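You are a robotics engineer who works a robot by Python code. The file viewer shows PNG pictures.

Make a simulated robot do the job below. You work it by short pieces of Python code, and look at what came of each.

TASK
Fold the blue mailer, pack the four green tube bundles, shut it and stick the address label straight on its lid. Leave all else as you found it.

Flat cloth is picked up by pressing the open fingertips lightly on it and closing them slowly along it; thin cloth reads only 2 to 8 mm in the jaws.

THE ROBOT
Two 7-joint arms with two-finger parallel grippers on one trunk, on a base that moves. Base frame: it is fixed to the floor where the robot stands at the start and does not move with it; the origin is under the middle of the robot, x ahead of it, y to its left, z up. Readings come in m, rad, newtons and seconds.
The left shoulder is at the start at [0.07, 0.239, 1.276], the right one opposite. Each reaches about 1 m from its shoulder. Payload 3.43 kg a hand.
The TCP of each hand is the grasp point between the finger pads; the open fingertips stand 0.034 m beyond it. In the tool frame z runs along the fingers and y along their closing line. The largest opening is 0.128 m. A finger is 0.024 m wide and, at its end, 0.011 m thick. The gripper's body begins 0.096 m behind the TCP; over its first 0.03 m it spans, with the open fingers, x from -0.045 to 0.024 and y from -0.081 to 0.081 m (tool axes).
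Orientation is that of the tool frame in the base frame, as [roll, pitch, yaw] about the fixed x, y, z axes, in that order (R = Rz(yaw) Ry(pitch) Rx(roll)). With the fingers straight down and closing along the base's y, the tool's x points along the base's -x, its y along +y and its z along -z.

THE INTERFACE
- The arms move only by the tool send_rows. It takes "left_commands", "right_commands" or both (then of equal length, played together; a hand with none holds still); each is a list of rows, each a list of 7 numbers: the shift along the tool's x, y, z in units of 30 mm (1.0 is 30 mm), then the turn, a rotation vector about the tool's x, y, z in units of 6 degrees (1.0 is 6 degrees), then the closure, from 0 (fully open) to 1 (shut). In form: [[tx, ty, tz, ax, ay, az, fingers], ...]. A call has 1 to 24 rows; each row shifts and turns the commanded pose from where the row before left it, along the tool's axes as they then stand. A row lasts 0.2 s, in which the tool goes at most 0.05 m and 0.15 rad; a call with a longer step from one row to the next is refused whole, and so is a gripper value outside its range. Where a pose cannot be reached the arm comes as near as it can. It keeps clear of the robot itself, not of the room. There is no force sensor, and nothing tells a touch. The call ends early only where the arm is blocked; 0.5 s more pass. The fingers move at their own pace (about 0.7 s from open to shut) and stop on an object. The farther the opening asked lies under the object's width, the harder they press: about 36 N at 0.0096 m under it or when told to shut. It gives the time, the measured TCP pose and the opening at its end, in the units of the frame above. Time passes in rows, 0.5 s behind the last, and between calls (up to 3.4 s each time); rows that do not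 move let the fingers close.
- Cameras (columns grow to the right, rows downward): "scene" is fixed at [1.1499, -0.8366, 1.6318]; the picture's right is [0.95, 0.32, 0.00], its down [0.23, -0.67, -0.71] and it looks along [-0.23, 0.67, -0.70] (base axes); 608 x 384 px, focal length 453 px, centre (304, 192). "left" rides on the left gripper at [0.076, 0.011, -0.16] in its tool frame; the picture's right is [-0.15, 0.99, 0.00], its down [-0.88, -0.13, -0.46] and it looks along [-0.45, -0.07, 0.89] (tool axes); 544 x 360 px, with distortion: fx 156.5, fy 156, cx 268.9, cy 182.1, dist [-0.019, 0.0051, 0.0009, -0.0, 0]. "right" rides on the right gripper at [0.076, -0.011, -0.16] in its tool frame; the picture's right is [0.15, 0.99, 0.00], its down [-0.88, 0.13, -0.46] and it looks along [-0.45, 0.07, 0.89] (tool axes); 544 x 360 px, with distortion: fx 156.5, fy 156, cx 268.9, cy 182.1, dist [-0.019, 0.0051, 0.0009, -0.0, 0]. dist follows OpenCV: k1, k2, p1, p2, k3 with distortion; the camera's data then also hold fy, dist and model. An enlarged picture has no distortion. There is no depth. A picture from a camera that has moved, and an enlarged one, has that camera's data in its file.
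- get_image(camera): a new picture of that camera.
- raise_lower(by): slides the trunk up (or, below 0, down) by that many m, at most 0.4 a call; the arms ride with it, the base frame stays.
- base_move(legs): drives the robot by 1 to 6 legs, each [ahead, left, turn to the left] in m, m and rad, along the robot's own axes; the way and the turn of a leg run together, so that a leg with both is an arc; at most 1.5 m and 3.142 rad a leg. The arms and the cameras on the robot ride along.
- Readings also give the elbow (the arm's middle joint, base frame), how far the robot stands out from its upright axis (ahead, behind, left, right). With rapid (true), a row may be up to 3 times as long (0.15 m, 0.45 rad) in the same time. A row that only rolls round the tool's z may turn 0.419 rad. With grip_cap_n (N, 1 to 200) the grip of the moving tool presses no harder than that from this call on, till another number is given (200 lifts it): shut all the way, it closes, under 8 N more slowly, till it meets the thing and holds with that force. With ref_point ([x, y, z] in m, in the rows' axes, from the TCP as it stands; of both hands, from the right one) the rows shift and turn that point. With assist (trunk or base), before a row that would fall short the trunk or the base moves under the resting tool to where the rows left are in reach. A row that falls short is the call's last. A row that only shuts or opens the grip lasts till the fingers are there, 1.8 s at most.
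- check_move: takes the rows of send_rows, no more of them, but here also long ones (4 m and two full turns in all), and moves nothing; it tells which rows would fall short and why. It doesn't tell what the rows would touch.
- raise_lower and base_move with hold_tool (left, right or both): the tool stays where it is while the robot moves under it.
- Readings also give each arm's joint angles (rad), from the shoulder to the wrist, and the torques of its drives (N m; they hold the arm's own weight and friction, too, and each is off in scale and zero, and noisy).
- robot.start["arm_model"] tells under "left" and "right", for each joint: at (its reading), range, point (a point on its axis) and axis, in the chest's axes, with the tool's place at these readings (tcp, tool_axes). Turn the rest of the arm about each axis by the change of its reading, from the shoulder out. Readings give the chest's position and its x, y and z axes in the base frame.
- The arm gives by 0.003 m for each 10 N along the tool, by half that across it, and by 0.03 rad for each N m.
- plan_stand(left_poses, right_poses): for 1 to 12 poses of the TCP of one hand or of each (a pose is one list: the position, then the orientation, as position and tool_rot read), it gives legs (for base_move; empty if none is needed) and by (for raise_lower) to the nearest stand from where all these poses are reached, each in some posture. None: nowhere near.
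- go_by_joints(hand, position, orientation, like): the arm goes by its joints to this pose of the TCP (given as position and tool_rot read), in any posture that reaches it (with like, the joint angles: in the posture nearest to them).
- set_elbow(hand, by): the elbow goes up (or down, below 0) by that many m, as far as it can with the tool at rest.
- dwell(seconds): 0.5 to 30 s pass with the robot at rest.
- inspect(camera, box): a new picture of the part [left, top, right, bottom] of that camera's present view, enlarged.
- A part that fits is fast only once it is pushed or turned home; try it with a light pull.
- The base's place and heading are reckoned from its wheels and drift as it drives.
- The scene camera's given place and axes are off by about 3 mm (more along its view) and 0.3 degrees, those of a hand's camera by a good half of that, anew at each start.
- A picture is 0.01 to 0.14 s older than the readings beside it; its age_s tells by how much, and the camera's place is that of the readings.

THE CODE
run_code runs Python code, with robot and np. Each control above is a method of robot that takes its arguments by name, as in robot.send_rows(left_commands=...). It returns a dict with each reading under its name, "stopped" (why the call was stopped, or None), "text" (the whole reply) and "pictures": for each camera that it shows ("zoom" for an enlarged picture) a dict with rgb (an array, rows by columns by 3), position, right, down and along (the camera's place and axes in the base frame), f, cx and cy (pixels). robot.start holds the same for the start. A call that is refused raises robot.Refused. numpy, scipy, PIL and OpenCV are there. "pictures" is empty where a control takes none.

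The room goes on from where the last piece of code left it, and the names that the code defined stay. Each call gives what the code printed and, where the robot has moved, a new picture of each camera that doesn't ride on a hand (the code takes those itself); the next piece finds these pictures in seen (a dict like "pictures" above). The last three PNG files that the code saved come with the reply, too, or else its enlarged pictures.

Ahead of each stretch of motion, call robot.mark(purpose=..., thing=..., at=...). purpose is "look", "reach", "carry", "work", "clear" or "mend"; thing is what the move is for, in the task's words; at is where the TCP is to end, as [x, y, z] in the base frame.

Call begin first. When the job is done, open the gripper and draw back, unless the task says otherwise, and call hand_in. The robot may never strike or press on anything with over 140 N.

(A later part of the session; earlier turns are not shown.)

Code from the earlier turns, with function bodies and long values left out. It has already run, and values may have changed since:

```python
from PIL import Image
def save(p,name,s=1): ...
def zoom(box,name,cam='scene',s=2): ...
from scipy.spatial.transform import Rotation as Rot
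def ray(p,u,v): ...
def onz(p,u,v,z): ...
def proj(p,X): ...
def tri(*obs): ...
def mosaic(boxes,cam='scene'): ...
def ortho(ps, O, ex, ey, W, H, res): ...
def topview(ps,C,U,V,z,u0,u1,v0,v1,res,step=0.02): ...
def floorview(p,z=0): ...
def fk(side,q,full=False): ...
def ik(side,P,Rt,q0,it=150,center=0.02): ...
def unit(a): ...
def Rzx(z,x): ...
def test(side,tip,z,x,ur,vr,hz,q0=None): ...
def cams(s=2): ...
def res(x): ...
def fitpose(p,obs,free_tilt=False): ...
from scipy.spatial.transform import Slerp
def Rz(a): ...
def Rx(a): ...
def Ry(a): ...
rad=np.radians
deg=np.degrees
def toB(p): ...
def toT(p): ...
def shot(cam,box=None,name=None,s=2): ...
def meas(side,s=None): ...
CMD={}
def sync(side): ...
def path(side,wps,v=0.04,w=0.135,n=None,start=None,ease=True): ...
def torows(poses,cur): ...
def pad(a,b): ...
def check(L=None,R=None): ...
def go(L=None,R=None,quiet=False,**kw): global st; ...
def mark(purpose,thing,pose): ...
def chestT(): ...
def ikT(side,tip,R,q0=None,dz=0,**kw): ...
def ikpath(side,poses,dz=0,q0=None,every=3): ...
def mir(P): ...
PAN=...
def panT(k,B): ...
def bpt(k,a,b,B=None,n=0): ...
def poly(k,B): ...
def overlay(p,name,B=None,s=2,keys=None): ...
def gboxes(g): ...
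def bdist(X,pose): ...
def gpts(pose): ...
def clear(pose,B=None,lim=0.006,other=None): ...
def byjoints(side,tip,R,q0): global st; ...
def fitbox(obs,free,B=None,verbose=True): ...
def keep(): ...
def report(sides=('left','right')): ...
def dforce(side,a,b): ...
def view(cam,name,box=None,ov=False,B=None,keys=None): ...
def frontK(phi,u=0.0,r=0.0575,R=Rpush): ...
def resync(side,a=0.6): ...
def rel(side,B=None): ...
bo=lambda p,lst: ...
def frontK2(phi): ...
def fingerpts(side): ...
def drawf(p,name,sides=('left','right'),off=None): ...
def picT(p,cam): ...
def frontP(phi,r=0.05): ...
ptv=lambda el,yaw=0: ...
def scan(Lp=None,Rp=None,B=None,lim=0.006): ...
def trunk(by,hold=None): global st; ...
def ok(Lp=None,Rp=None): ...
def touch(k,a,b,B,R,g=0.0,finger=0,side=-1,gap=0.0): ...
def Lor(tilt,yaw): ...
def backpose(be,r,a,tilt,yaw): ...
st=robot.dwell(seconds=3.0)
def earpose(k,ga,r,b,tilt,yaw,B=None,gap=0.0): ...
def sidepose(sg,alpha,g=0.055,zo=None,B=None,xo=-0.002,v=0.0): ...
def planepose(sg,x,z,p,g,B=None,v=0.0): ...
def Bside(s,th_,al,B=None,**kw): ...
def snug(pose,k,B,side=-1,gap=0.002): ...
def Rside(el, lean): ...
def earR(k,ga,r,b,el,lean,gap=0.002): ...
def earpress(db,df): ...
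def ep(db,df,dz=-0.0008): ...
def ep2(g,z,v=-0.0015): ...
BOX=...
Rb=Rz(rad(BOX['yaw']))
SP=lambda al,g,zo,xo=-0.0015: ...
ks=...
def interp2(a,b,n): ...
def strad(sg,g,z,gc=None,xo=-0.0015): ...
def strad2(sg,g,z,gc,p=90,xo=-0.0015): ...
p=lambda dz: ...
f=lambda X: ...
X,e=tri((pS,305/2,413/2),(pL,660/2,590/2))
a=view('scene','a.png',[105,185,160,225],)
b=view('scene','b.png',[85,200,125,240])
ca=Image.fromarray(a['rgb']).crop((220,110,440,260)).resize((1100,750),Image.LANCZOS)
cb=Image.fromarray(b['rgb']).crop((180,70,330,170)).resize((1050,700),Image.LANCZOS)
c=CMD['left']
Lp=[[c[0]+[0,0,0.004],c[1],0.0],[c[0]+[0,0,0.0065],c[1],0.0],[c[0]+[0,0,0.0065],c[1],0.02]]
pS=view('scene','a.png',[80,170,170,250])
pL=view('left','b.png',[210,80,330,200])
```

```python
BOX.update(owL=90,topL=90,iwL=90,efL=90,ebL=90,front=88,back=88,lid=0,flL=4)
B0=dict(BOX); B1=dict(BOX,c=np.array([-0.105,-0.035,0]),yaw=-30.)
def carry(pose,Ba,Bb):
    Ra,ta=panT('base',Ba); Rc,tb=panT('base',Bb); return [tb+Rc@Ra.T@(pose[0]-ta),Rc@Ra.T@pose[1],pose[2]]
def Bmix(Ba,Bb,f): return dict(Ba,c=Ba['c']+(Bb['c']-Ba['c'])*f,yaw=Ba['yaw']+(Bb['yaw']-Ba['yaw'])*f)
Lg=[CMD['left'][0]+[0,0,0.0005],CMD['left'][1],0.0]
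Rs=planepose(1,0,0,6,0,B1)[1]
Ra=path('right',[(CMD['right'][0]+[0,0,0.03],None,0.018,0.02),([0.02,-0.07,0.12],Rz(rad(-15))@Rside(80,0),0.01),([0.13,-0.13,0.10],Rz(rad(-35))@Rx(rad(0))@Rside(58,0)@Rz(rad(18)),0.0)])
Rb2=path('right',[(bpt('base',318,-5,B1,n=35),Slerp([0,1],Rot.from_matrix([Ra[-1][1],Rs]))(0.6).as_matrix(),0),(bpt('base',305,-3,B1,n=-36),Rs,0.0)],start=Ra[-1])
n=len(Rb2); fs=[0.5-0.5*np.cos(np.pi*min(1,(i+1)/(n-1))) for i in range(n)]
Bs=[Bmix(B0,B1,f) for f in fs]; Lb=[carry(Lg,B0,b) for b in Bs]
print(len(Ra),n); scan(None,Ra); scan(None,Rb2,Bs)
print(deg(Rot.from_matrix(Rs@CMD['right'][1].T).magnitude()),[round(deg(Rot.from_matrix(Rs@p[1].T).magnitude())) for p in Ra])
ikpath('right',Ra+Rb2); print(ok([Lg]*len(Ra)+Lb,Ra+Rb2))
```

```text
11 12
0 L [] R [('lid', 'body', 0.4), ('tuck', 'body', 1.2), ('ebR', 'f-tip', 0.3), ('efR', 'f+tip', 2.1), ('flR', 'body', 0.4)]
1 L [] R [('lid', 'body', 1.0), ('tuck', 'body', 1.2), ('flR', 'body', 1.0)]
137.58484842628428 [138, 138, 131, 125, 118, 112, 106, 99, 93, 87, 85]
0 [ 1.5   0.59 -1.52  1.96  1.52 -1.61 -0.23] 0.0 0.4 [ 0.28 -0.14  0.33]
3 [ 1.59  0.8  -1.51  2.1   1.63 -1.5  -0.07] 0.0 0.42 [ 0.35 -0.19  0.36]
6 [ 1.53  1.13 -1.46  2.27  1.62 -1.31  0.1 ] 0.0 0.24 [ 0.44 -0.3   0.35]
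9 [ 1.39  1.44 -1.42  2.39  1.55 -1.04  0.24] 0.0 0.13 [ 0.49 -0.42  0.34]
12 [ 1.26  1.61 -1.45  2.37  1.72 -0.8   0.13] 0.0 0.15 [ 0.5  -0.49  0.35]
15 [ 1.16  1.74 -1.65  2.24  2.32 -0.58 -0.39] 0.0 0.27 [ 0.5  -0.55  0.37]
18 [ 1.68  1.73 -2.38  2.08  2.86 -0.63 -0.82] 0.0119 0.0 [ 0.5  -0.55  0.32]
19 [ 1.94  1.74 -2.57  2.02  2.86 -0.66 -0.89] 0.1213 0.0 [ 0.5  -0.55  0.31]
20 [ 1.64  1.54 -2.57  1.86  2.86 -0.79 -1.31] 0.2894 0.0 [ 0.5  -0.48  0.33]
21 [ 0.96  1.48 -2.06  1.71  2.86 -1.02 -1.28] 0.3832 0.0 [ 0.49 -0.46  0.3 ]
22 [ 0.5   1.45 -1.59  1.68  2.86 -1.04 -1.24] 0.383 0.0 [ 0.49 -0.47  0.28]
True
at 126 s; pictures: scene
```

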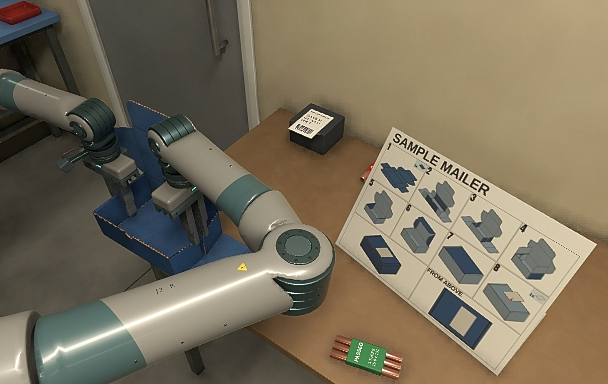

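```python
def side1(s,B,keys,al=0,tl=6):
    sg=1 if s=='R' else -1; R=planepose(sg,0,0,tl,0,B)[1]
    return [([touch('ow'+s,sg*(118+r),0,Bside(s,t_,al,B),R,gap=-0.001),R,0.0],Bside(s,t_,al,B)) for t_,r in keys]
Q1=side1('R',B1,[(0,72),(18,70),(36,66),(54,62),(70,58),(86,56)])
Q2=[(sidepose(1,al,g,zo,B1,xo=-0.0015)[0],Bside('R',90,al,B1,ebR=90,efR=90)) for al,g,zo in ks+[(106,0.055,-0.027),(117,0.055,-0.032),(126,0.055,-0.037)]]
Q3=[(planepose(1,0.015,0.012,90,0.033,B1),Bside('R',90,160,B1,ebR=90,efR=90))]
Lend=carry(Lg,B0,B1)
for p,B in Q1+Q2+Q3: print(np.round(p[0]*1000),[c for c in clear(p,B,other=Lend) if c[0] in('table','hand','lid','flR','front','back','tuck')])
seq=(Ra+Rb2)[2::3]+[Rb2[-1]]+[p for p,_ in Q1[::2]+Q2[::2]+Q3]
print(robot.check_move(right_commands=torows(seq,CMD['right']))['text'])
for q0 in ([0.2,1.2,-0.6,1.9,2.0,-0.6,0.],[0,0.8,-0.3,1.9,1.5,-0.5,0.]):
    print(ikT('right',Rb2[-1][0],Rs,q0),ikT('right',Q1[-1][0][0],Rs,q0))
```

```text
[  60. -130.  -13.] []
[  58. -129.   10.] []
[  49. -124.   30.] []
[  35. -116.   45.] []
[  20. -107.   52.] []
[  4. -98.  56.] []
[ -5. -92.  95.] []
[-11. -89.  93.] []
[-17. -86.  88.] []
[-21. -84.  83.] []
[-23. -82.  76.] []
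[-24. -82.  71.] []
[-24. -82.  66.] []
[-24. -82.  60.] []
[-25. -81.  52.] []
[-25. -81.  44.] []
[-16. -86.  12.] []
every row is in reach
(array([-0.4184,  0.4338,  0.5263,  1.8537,  2.0168, -1.3784,  0.1031]), np.float64(4.773546439389692e-16), np.float64(0.6287434106617971), array([ 0.2671, -0.6392, -0.0074])) (array([-0.2112,  0.6923, -0.0073,  2.1737,  1.8103, -0.7394,  0.5115]), np.float64(2.6495015291440546e-16), np.float64(0.33954912220148037), array([ 0.3447, -0.5466,  0.0237]))
(array([-0.4164,  0.4307,  0.5291,  1.8537,  2.014 , -1.3825,  0.1051]), np.float64(5.907277195547629e-16), np.float64(0.6246769516124102), array([ 0.2659, -0.6387, -0.0082])) (array([-0.2091,  0.6172,  0.052 ,  2.1737,  1.7629, -0.8297,  0.5395]), np.float64(5.228660087183623e-16), np.float64(0.33952868025065674), array([ 0.3208, -0.5499,  0.0055]))
at 126 s; pictures: scene
```

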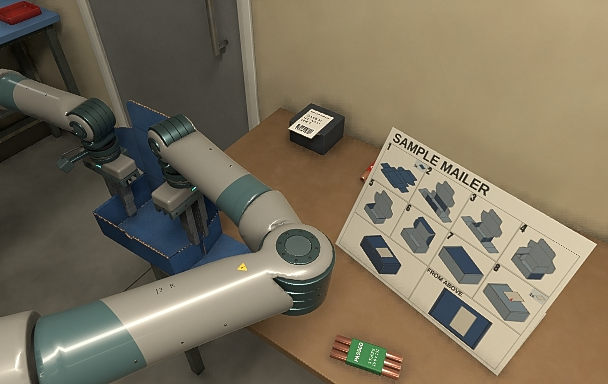

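```python
resync('left',0.5)
Lg=[CMD['left'][0]+[0.0003,0,0.0005],CMD['left'][1],0.0]
mark('reach','blue mailer left side wall',Lg); go(L=[Lg],quiet=True,grip_cap_n=22)
mark('clear','blue mailer right ears',Ra[-1]); go(R=Ra)
pS=view('scene','a.png',[70,150,250,290]); pL=view('left','b.png')
```

```text
left tip [-279.   -48.2   13.4] dev [ 0.4  0.6 -0.7] rot [ 0.06  0.01 -0.16] w 0.0088 q [ 1.44  0.56 -1.58  1.97  1.43 -1.54  1.45] el [-0.61 -0.14  0.3 ]
right tip [ 131.3 -132.4   99.3] dev [ 1.3 -2.4 -0.7] rot [ 0.3  -0.05 -0.1 ] w 0.0001 q [ 1.23  1.5  -1.29  2.42  1.52 -0.99  0.28] el [ 0.5  -0.45  0.34]
t 129.4 chest z 1.1546 None {"right joints allow a turn about the tool's z of": [2.618, -3.142]}
at 129 s; pictures: scene, a.png, b.png
```

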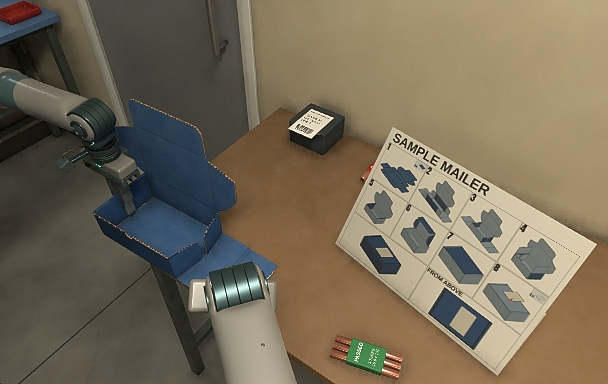

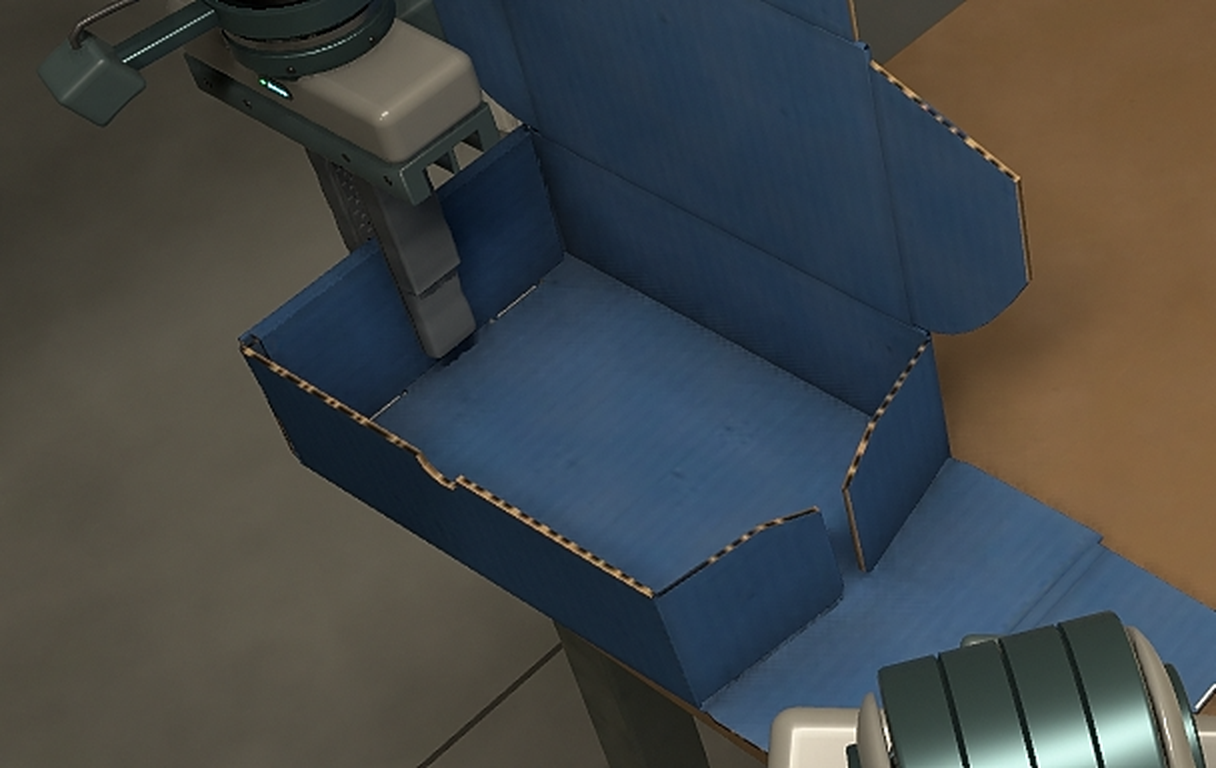

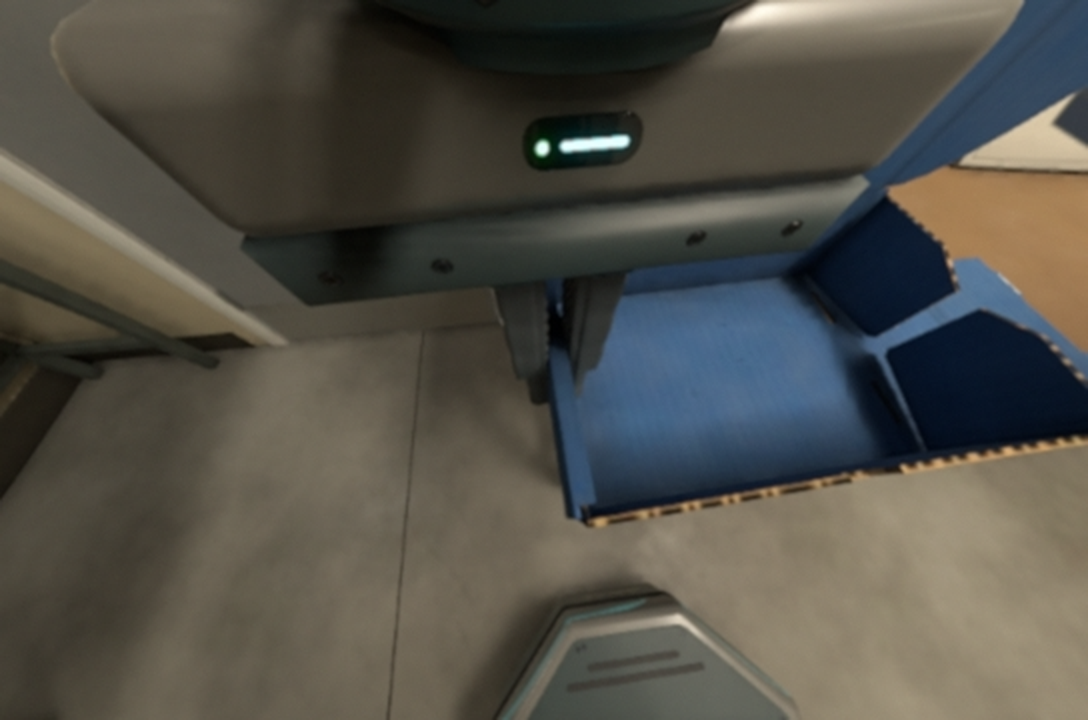

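```python
import inspect as _i
print(PAN)
p=view('scene','s.png')
```

```text
{'base': (None, None, [(-118, -76.5), (118, -76.5), (118, 76.5), (-118, 76.5)]), 'front': ('base', ((0, -76.5), (-1, 0)), [(-115, -76.5), (115, -76.5), (115, -154), (-115, -154)]), 'back': ('base', ((0, 76.5), (1, 0)), [(-115, 76.5), (115, 76.5), (115, 153), (-115, 153)]), 'lid': ('back', ((0, 153), (1, 0)), [(-107, 153), (107, 153), (107, 301), (-107, 301)]), 'tuck': ('lid', ((0, 301), (1, 0)), [(-102, 301), (102, 301), (102, 352), (96, 366), (82, 372), (-82, 372), (-96, 366), (-102, 352)]), 'ebR': ('back', ((115, 0), (0, -1)), [(115, 79), (184, 79), (187, 82), (187, 136), (162, 148), (115, 151)]), 'efR': ('front', ((115, 0), (0, -1)), [(115, -79), (184, -79), (187, -82), (187, -136), (162, -148), (115, -151)]), 'flR': ('lid', ((107, 0), (0, -1)), [(107, 155), (120, 158), (140, 171), (160, 193), (176, 219), (176, 270), (107, 294)]), 'owR': ('base', ((118, 0), (0, -1)), [(118, -77.5), (196.5, -77.5), (196.5, 77), (118, 77)]), 'topR': ('owR', ((196.5, 0), (0, -1)), [(196.5, -74), (202, -74), (202, 73), (196.5, 73)]), 'iwR': ('topR', ((202, 0), (0, -1)), [(202, -74), (278.5, -71), (278.5, 70), (202, 73)]), 'ebL': ('back', ((-115, 0), (0, 1)), [(-115, 79), (-184, 79), (-187, 82), (-187, 136), (-162, 148), (-115, 151)]), 'efL': ('front', ((-115, 0), (0, 1)), [(-115, -79), (-184, -79), (-187, -82), (-187, -136), (-162, -148), (-115, -151)]), 'flL': ('lid', ((-107, 0), (0, 1)), [(-107, 155), (-120, 158), (-140, 171), (-160, 193), (-176, 219), (-176, 270), (-107, 294)]), 'owL': ('base', ((-118, 0), (0, 1)), [(-118, -77.5), (-196.5, -77.5), (-196.5, 77), (-118, 77)]), 'topL': ('owL', ((-196.5, 0), (0, 1)), [(-196.5, -74), (-202, -74), (-202, 73), (-196.5, 73)]), 'iwL': ('topL', ((-202, 0), (0, 1)), [(-202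, -74), (-278.5, -71), (-278.5, 70), (-202, 73)])}
at 129 s; pictures: s.png
```

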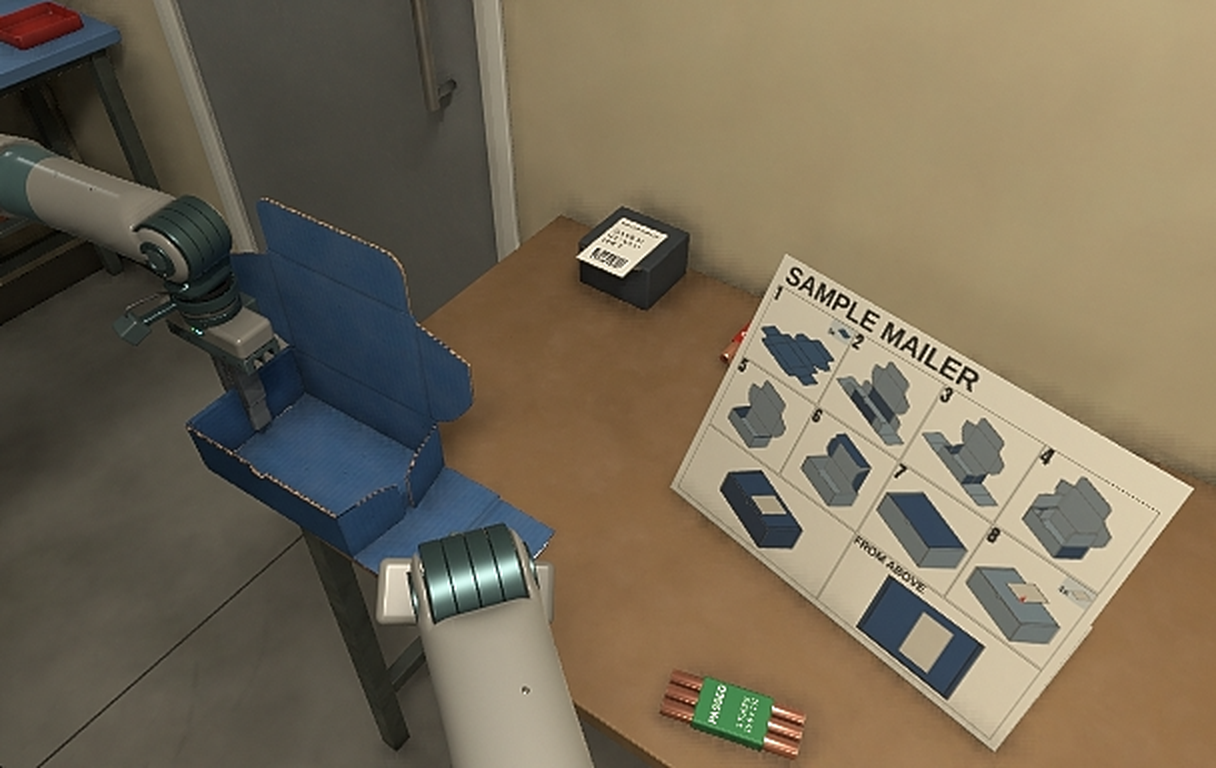

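```python
np.set_printoptions(precision=4,suppress=True)
print('CMD L',CMD['left'][0],CMD['left'][2]); print(CMD['left'][1]); print('Lg',Lg[0],Lg[2])
print('CMD R',CMD['right'][0],CMD['right'][2]); print(CMD['right'][1])
print('B0',B0['c'],B0['yaw'],'B1',B1['c'],B1['yaw'],len(Bs),len(Rb2))
for b,r in zip(Bs,Rb2): print(np.round(b['c'],3),round(b['yaw'],1),np.round(r[0],3),np.round(r[1][:,2],2),np.round(r[1][:,0],2))
for r in Rb2[len(Bs):]: print(np.round(r[0],3),np.round(r[1][:,2],2),np.round(r[1][:,0],2))
print(Rs)
print(ks)
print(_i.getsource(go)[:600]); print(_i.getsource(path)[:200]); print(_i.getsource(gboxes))
```

```text
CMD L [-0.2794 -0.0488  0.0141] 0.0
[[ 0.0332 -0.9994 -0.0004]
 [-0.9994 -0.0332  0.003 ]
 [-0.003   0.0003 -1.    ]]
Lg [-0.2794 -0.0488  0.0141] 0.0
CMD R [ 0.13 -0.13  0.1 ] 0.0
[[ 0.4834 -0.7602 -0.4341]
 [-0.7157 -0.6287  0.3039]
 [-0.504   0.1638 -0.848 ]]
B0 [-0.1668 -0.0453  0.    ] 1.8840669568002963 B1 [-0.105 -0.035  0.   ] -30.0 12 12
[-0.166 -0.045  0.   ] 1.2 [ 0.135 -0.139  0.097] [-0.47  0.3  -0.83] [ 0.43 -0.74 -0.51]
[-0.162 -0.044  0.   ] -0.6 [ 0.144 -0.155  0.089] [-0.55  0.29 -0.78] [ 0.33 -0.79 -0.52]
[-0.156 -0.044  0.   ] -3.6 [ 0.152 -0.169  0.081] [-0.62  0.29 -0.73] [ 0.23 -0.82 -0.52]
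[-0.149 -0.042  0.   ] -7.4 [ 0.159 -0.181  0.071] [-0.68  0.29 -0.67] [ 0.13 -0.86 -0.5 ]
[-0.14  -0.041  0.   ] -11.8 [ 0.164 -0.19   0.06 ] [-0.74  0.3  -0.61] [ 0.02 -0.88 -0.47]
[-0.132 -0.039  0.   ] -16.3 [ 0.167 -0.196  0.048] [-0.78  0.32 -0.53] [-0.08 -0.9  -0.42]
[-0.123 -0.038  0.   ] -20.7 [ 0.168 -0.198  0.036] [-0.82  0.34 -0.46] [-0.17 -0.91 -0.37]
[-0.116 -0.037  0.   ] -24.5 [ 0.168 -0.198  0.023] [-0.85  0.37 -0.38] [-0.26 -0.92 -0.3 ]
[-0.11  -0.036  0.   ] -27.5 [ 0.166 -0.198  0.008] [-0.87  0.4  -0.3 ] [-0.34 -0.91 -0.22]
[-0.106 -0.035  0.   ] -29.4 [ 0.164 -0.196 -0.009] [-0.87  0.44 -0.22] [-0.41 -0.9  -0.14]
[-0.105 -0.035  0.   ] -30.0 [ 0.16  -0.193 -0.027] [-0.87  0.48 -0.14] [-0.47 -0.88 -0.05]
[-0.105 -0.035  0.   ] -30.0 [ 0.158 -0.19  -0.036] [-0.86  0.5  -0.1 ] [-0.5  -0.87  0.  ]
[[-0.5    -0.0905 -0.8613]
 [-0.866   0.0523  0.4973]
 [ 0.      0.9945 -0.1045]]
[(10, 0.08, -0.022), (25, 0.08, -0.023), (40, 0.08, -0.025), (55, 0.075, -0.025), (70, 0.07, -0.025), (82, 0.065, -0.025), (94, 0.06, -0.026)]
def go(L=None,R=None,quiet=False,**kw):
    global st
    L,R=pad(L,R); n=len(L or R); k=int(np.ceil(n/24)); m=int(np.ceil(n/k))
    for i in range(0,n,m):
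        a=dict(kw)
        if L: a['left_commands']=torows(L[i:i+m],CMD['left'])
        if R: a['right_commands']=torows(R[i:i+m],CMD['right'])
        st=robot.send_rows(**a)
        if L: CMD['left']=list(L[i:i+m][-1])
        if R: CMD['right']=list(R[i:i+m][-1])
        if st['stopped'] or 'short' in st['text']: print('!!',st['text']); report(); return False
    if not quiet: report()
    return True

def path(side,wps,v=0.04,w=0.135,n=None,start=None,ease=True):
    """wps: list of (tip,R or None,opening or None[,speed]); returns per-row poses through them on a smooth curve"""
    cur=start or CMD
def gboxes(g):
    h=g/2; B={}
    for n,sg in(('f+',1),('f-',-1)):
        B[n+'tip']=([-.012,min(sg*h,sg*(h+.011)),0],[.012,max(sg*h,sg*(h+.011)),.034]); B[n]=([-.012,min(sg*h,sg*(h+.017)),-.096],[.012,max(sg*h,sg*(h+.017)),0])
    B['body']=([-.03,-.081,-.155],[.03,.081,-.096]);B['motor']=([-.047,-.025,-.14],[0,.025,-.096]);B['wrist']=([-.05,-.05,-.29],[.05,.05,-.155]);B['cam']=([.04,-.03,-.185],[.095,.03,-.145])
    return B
at 129 s; pictures: none, as the robot has not moved
```

```python
Lg=list(CMD['left']); Lb=[carry(Lg,B0,b) for b in Bs]
print(ok(Lb,Rb2), scan(None,Rb2,Bs,0.008))
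mark('carry','blue mailer',Lb[-1])
go(L=Lb,R=Rb2)
BOX=dict(B1)
pr=view('right','r.png',ov=True); ps=view('scene','s.png',box=[60,90,364,330],ov=True)
```

```text
True 0
left tip [-202.5   20.8   13.7] dev [-0.  -0.8 -0.4] rot [-0.24  0.16 -0.19] w 0.0088 q [ 1.47  0.33 -1.6   1.64  1.47 -1.52  0.78] el [-0.52 -0.1   0.31]
right tip [ 157.4 -191.7  -37.7] dev [-0.3 -1.6 -1.7] rot [ 0.26  0.22 -0.11] w 0.0001 q [-0.47  0.49  0.48  1.87  2.08 -1.3   0.06] el [ 0.29 -0.65  0.01]
t 135.8 chest z 1.1533 None {"left joints allow a turn about the tool's z of": [3.665, -2.269], "right joints allow a turn about the tool's z of": [3.491, -3.142]}
at 136 s; pictures: scene, r.png, s.png
```

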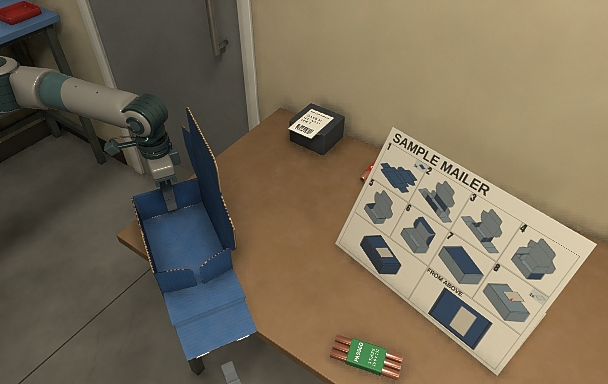

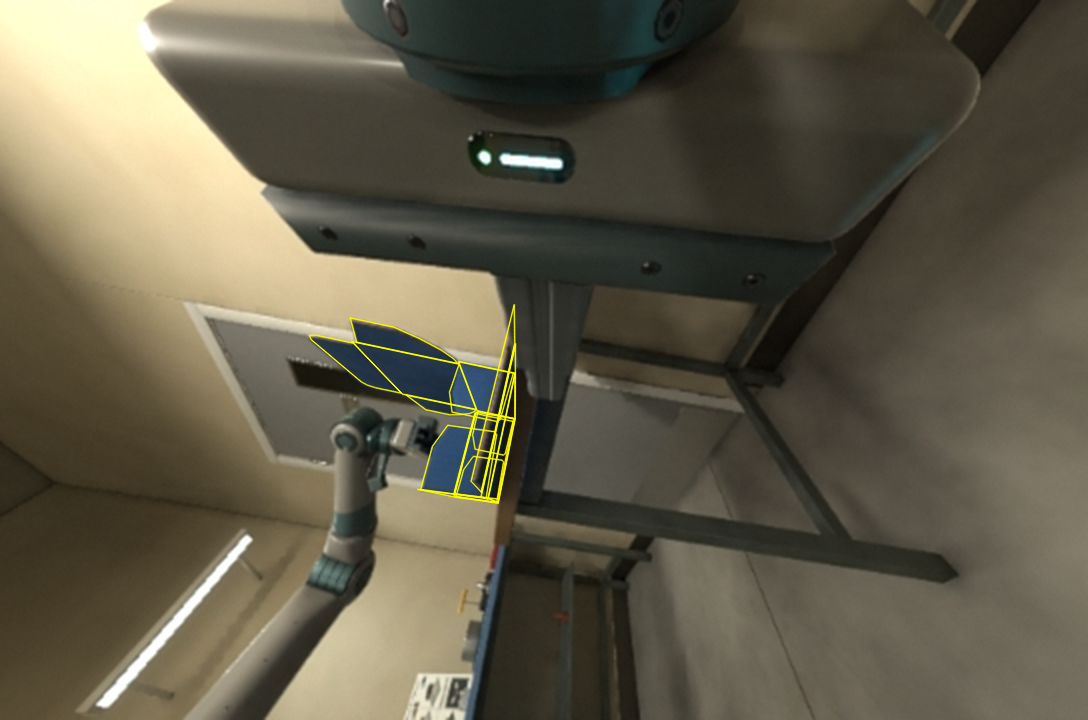

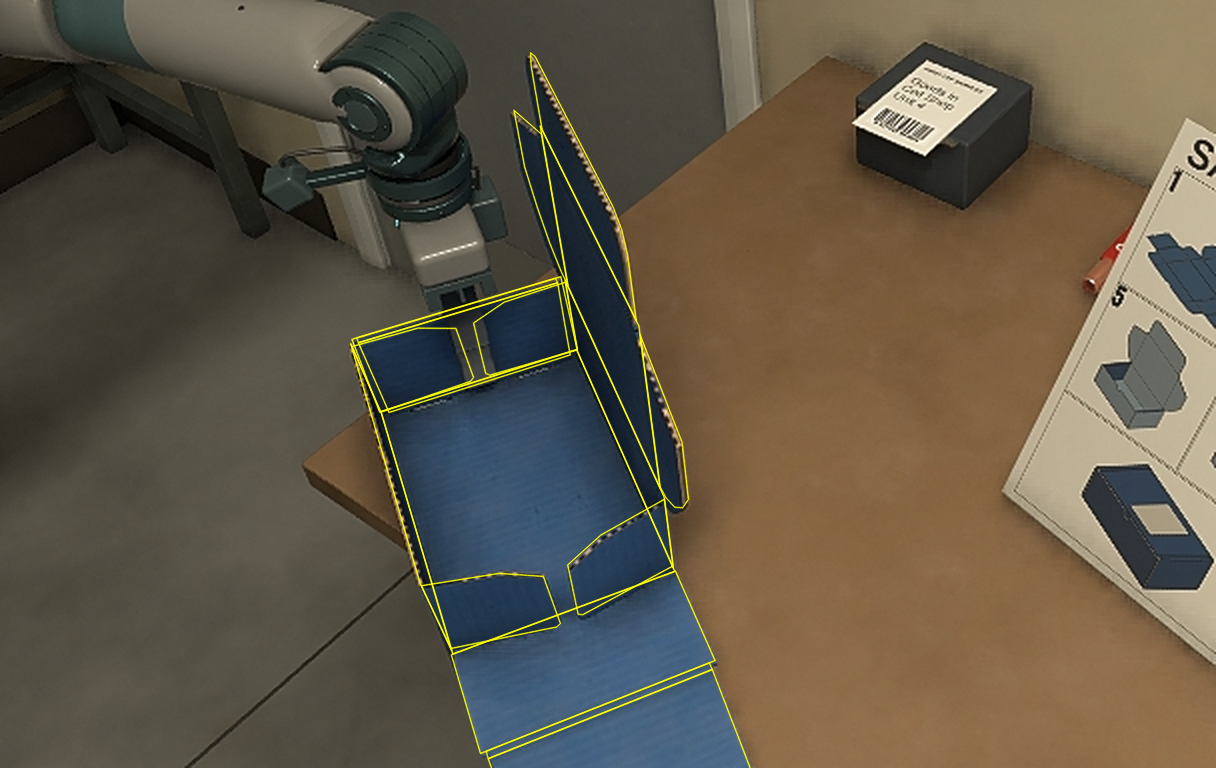

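```python
a=view('scene','a.png',box=[135,170,235,235]); b=view('scene','b.png',box=[140,240,280,384]); c=view('right','c.png',box=[245,80,365,215])
```

```text
at 136 s; pictures: a.png, b.png, c.png
```

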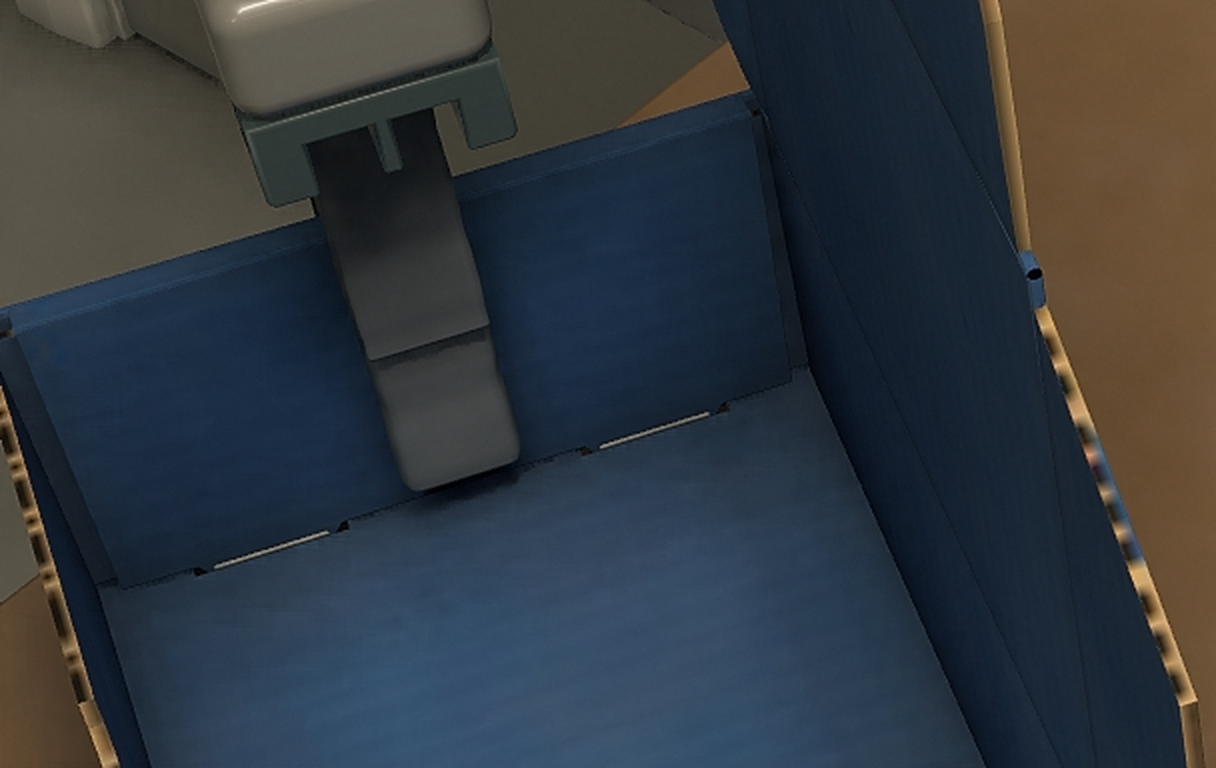

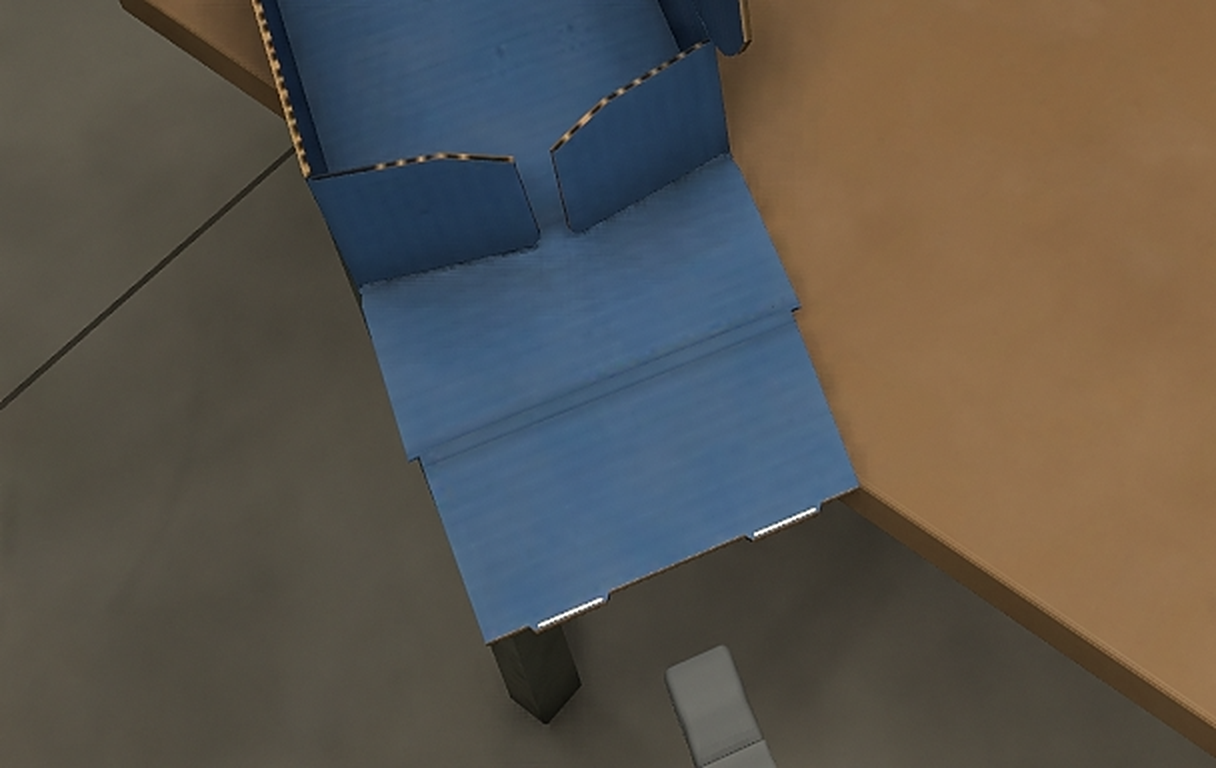

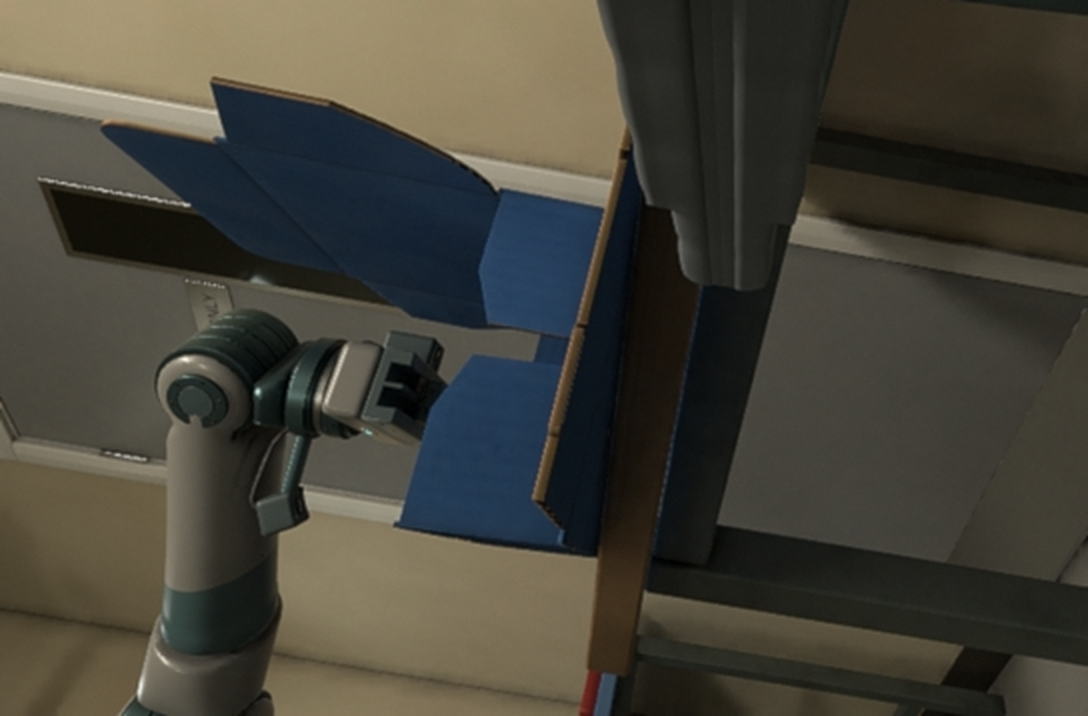

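```python
resync('right',0.5)
B=dict(BOX)
Q1=side1('R',B,[(0,72),(18,70),(36,66),(54,62),(70,58),(86,56)])
for q,b in Q1: print(np.round(q[0],4),clear(q,b,0.004))
under=[Q1[0][0][0]+[0,0,-0.012]+0.02*np.array([np.cos(rad(-30)),np.sin(rad(-30)),0]),Rs,0.0]
print(under[0], clear(under,B,0.01))
Rp=path('right',[tuple(under),(*Q1[0][0],0.025),(*Q1[1][0],0.014),(*Q1[2][0],0.014)],v=0.035)
print(len(Rp),ok(None,Rp)); 
for r in Rp: print(np.round(r[0],3),[c for c in clear(r,B,0.004) if c[0]=='table'])
```

```text
[ 0.0595 -0.13   -0.0127] [('owR', 'f+tip', 1.0), ('topR', 'f+tip', 0.4), ('iwR', 'f+', -8.3)]
[ 0.0582 -0.1292  0.0097] [('owR', 'f+tip', 1.8), ('topR', 'f+tip', 3.1), ('iwR', 'f+', 3.2)]
[ 0.0492 -0.124   0.0296] [('owR', 'f+tip', 1.9)]
[ 0.0352 -0.1159  0.0448] [('owR', 'f+tip', 2.6)]
[ 0.0198 -0.107   0.0522] [('owR', 'f+tip', 2.4)]
[ 0.0038 -0.0978  0.0556] [('ebR', 'f+tip', -4.0), ('efR', 'f-tip', -4.0), ('owR', 'f+tip', 1.9)]
[ 0.0769 -0.14   -0.0247] [('iwR', 'f+', 0.4)]
8 True
[ 0.14  -0.179 -0.036] []
[ 0.109 -0.16  -0.033] []
[ 0.083 -0.144 -0.027] []
[ 0.062 -0.131 -0.016] []
[ 0.059 -0.13  -0.002] []
[ 0.058 -0.129  0.011] []
[ 0.053 -0.126  0.024] []
[ 0.049 -0.124  0.03 ] []
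at 136 s; pictures: scene
```

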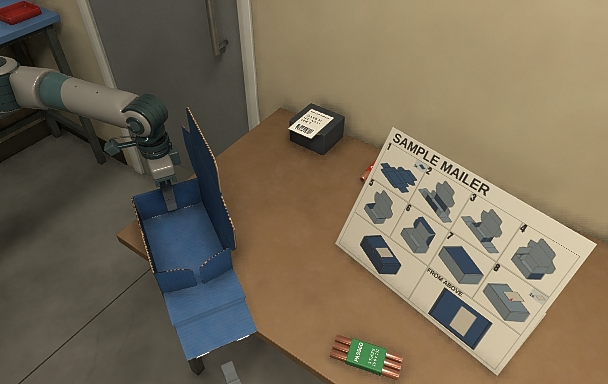

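```python
mark('work','blue mailer: right side wall',Rp[-1])
go(R=Rp)
Bq=Q1[2][1]
b=view('scene','b.png',box=[120,200,300,360],ov=True,B=Bq); c=view('right','c.png',box=[205,60,385,240])
```

```text
left tip [-204.1   22.3   12.7] dev [-1.7  0.7 -1.3] rot [-0.61 -0.37 -0.01] w 0.0089 q [ 1.46  0.34 -1.59  1.64  1.47 -1.51  0.77] el [-0.52 -0.1   0.31]
right tip [  49.6 -124.9   29.9] dev [ 0.4 -0.9  0.2] rot [-0.26 -0.21 -0.23] w 0.0001 q [-0.3   0.49  0.28  2.12  1.83 -1.06  0.42] el [ 0.28 -0.59 -0.02]
t 138.0 chest z 1.154 None {"right joints allow a turn about the tool's z of": [3.491, -3.491]}
at 138 s; pictures: scene, b.png, c.png
```

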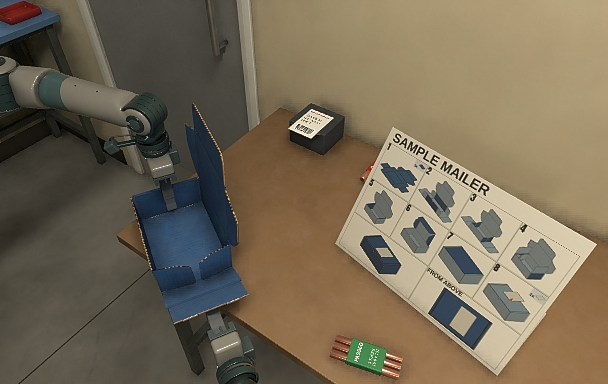

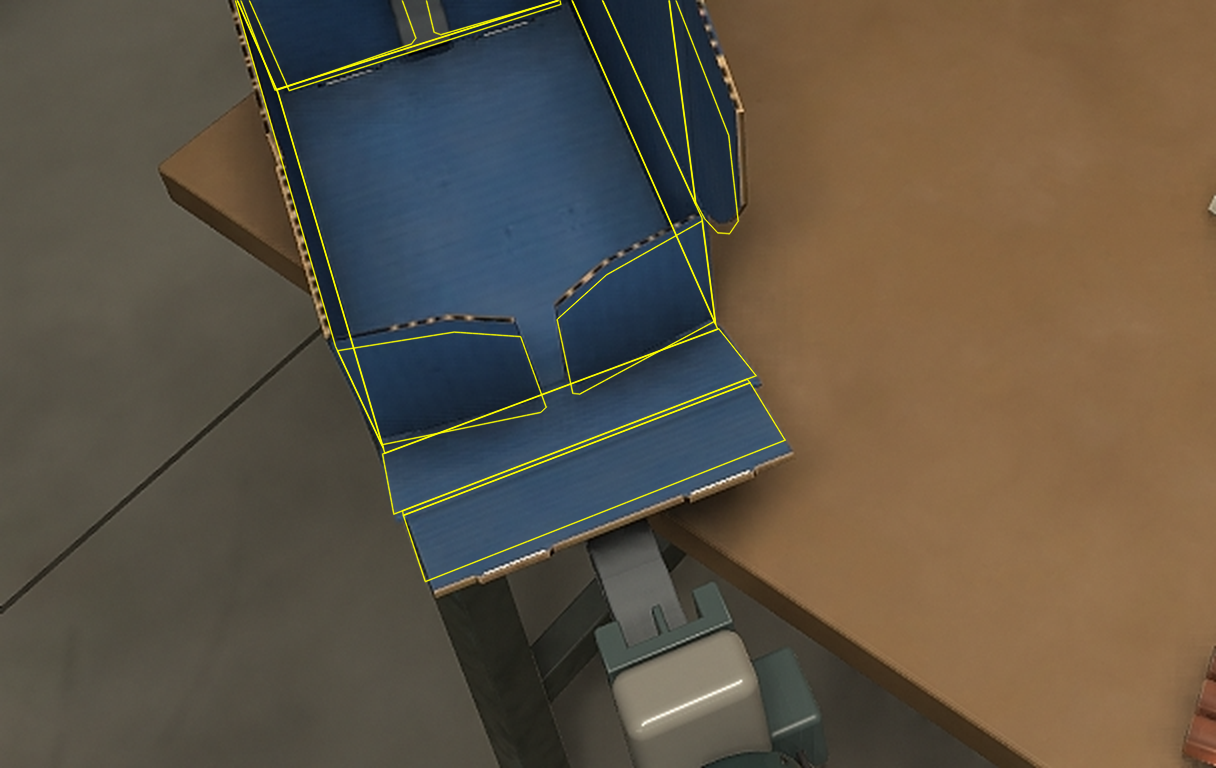

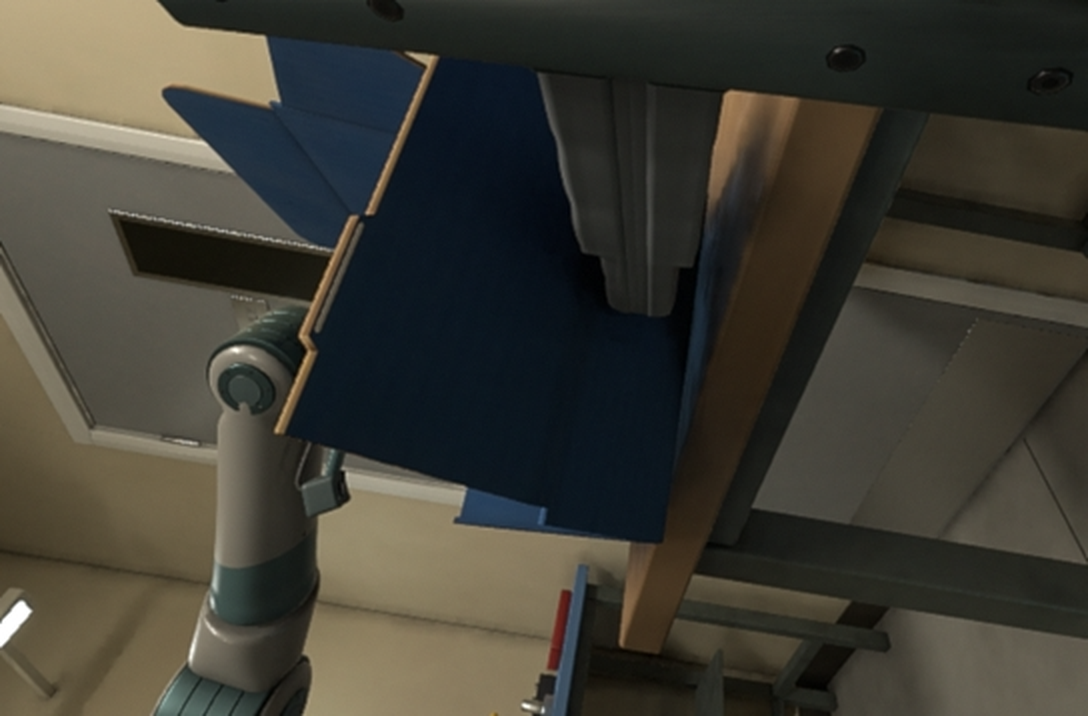

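```python
obs=[(b,'front',115,-154,331,340),(b,'efR',187,-136,515,321),(b,'efR',162,-148,446,316),(b,'ebR',187,136,555,305),(b,'owR',196.5,77,762,383),(b,'iwR',278.5,70,793,453),(b,'iwR',278.5,-71,433,594),(b,'back',115,153,700,214),
(c,'iwR',278.5,-71,281,433),(c,'base',118,-76.5,662,541),(c,'owR',196.5,-77.5,543,524),(c,'front',115,-154,455,522),(c,'tuck',-96,366,165,95)]
Bf=fitbox(obs,['u','v','z','yaw','ry','rx','owR','efR','ebR','front','back'],Bq)
overlay(b,'b.png',Bf); overlay(c,'c.png',Bf)
a=view('scene','a.png',box=[150,240,250,310])
```

```text
{'u': -107.1, 'v': -31.2, 'z': 49.1, 'yaw': -31.4, 'ry': 20.3, 'rx': -1.9, 'owR': 49.7, 'efR': 91.5, 'ebR': 88.9, 'front': 85.8, 'back': 82.9} res [13.1  4.2  6.2  6.2  8.5  2.4  5.6 19.9  9.5 10.8  6.6  9.9 12.4]
at 138 s; pictures: b.png, c.png, a.png
```

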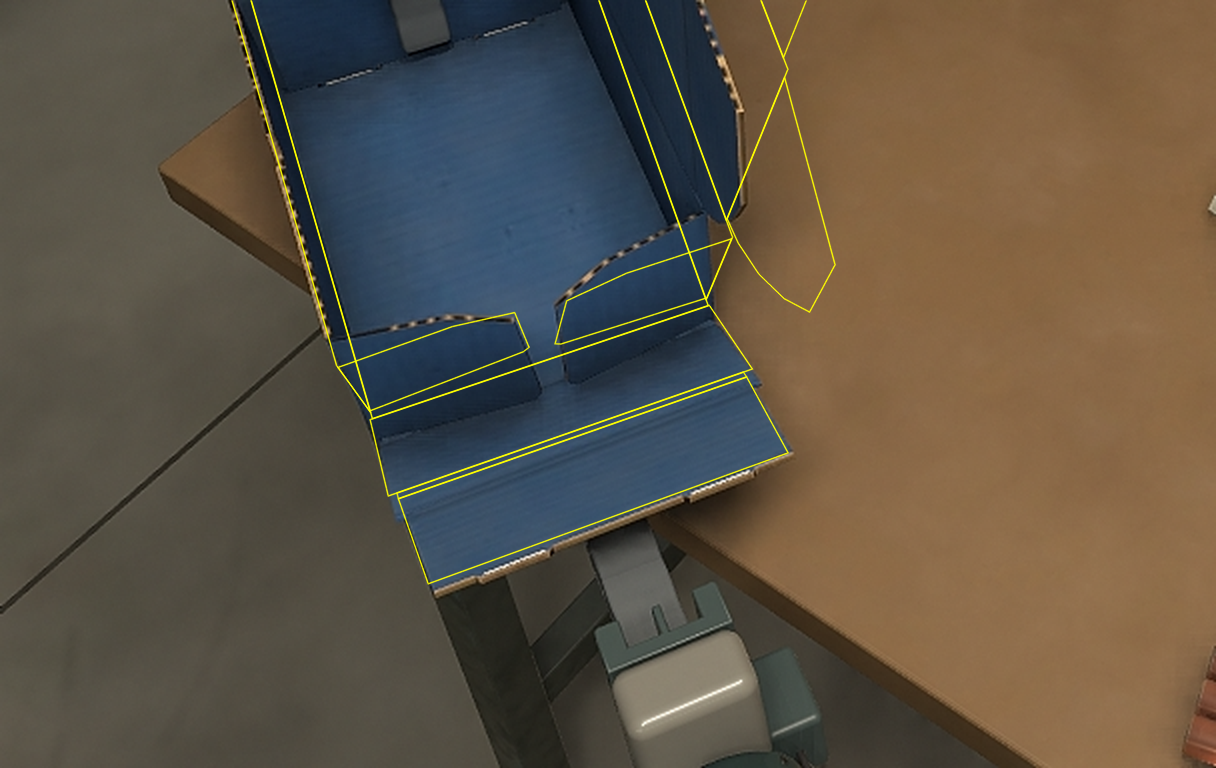

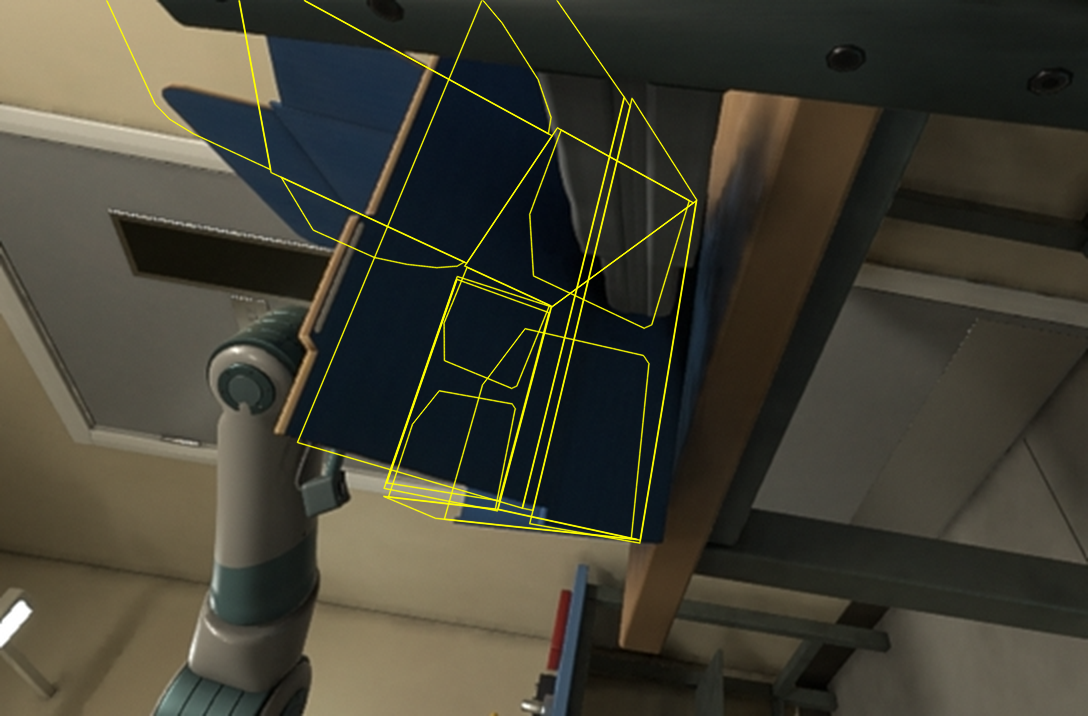

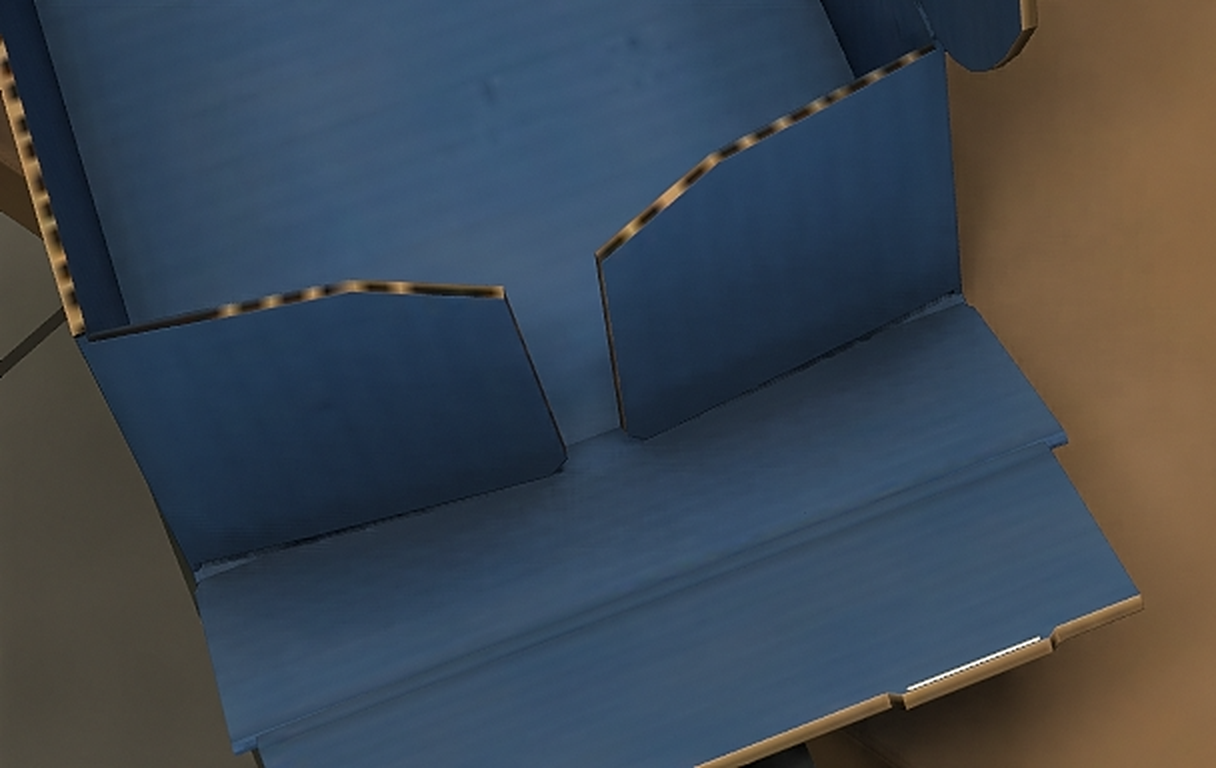

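```python
obs2=obs[:-1]+[(b,'iwL',-278.5,-71,289,90),(b,'iwL',-278.5,70,562,5),(a,'efR',187,-136,503,292),(a,'ebR',187,136,598,257),(a,'efR',187,-82,567,458),(a,'ebR',187,82,622,428),(a,'back',115,153,942,46),(a,'base',118,76.5,963,300),(a,'base',118,-76.5,196,578)]
Bf=fitbox(obs2,['u','v','z','yaw','ry','rx','owR','iwR','efR','ebR','front','back'],Bq)
overlay(a,'a.png',Bf); overlay(c,'c.png',Bf)
print(bpt('base',118,0,Bf),bpt('base',-118,0,Bf),bpt('base',118,0,BOX),bpt('base',-118,0,BOX))
```

```text
{'u': -106.8, 'v': -34.2, 'z': 1.0, 'yaw': -30.0, 'ry': -0.6, 'rx': -1.1, 'owR': 31.3, 'iwR': 2.1, 'efR': 79.8, 'ebR': 81.6, 'front': 86.2, 'back': 87.1} res [1.5 0.6 1.3 0.7 1.4 0.8 0.9 2.9 0.2 1.2 0.2 0.7 1.9 1.1 0.6 1.2 0.7 1.5 1.8 2.5 2.1]
[-0.0046 -0.0932  0.0021] [-0.2089  0.0248 -0.0002] [-0.0028 -0.094   0.    ] [-0.2072  0.024   0.    ]
at 138 s; pictures: a.png, c.png
```

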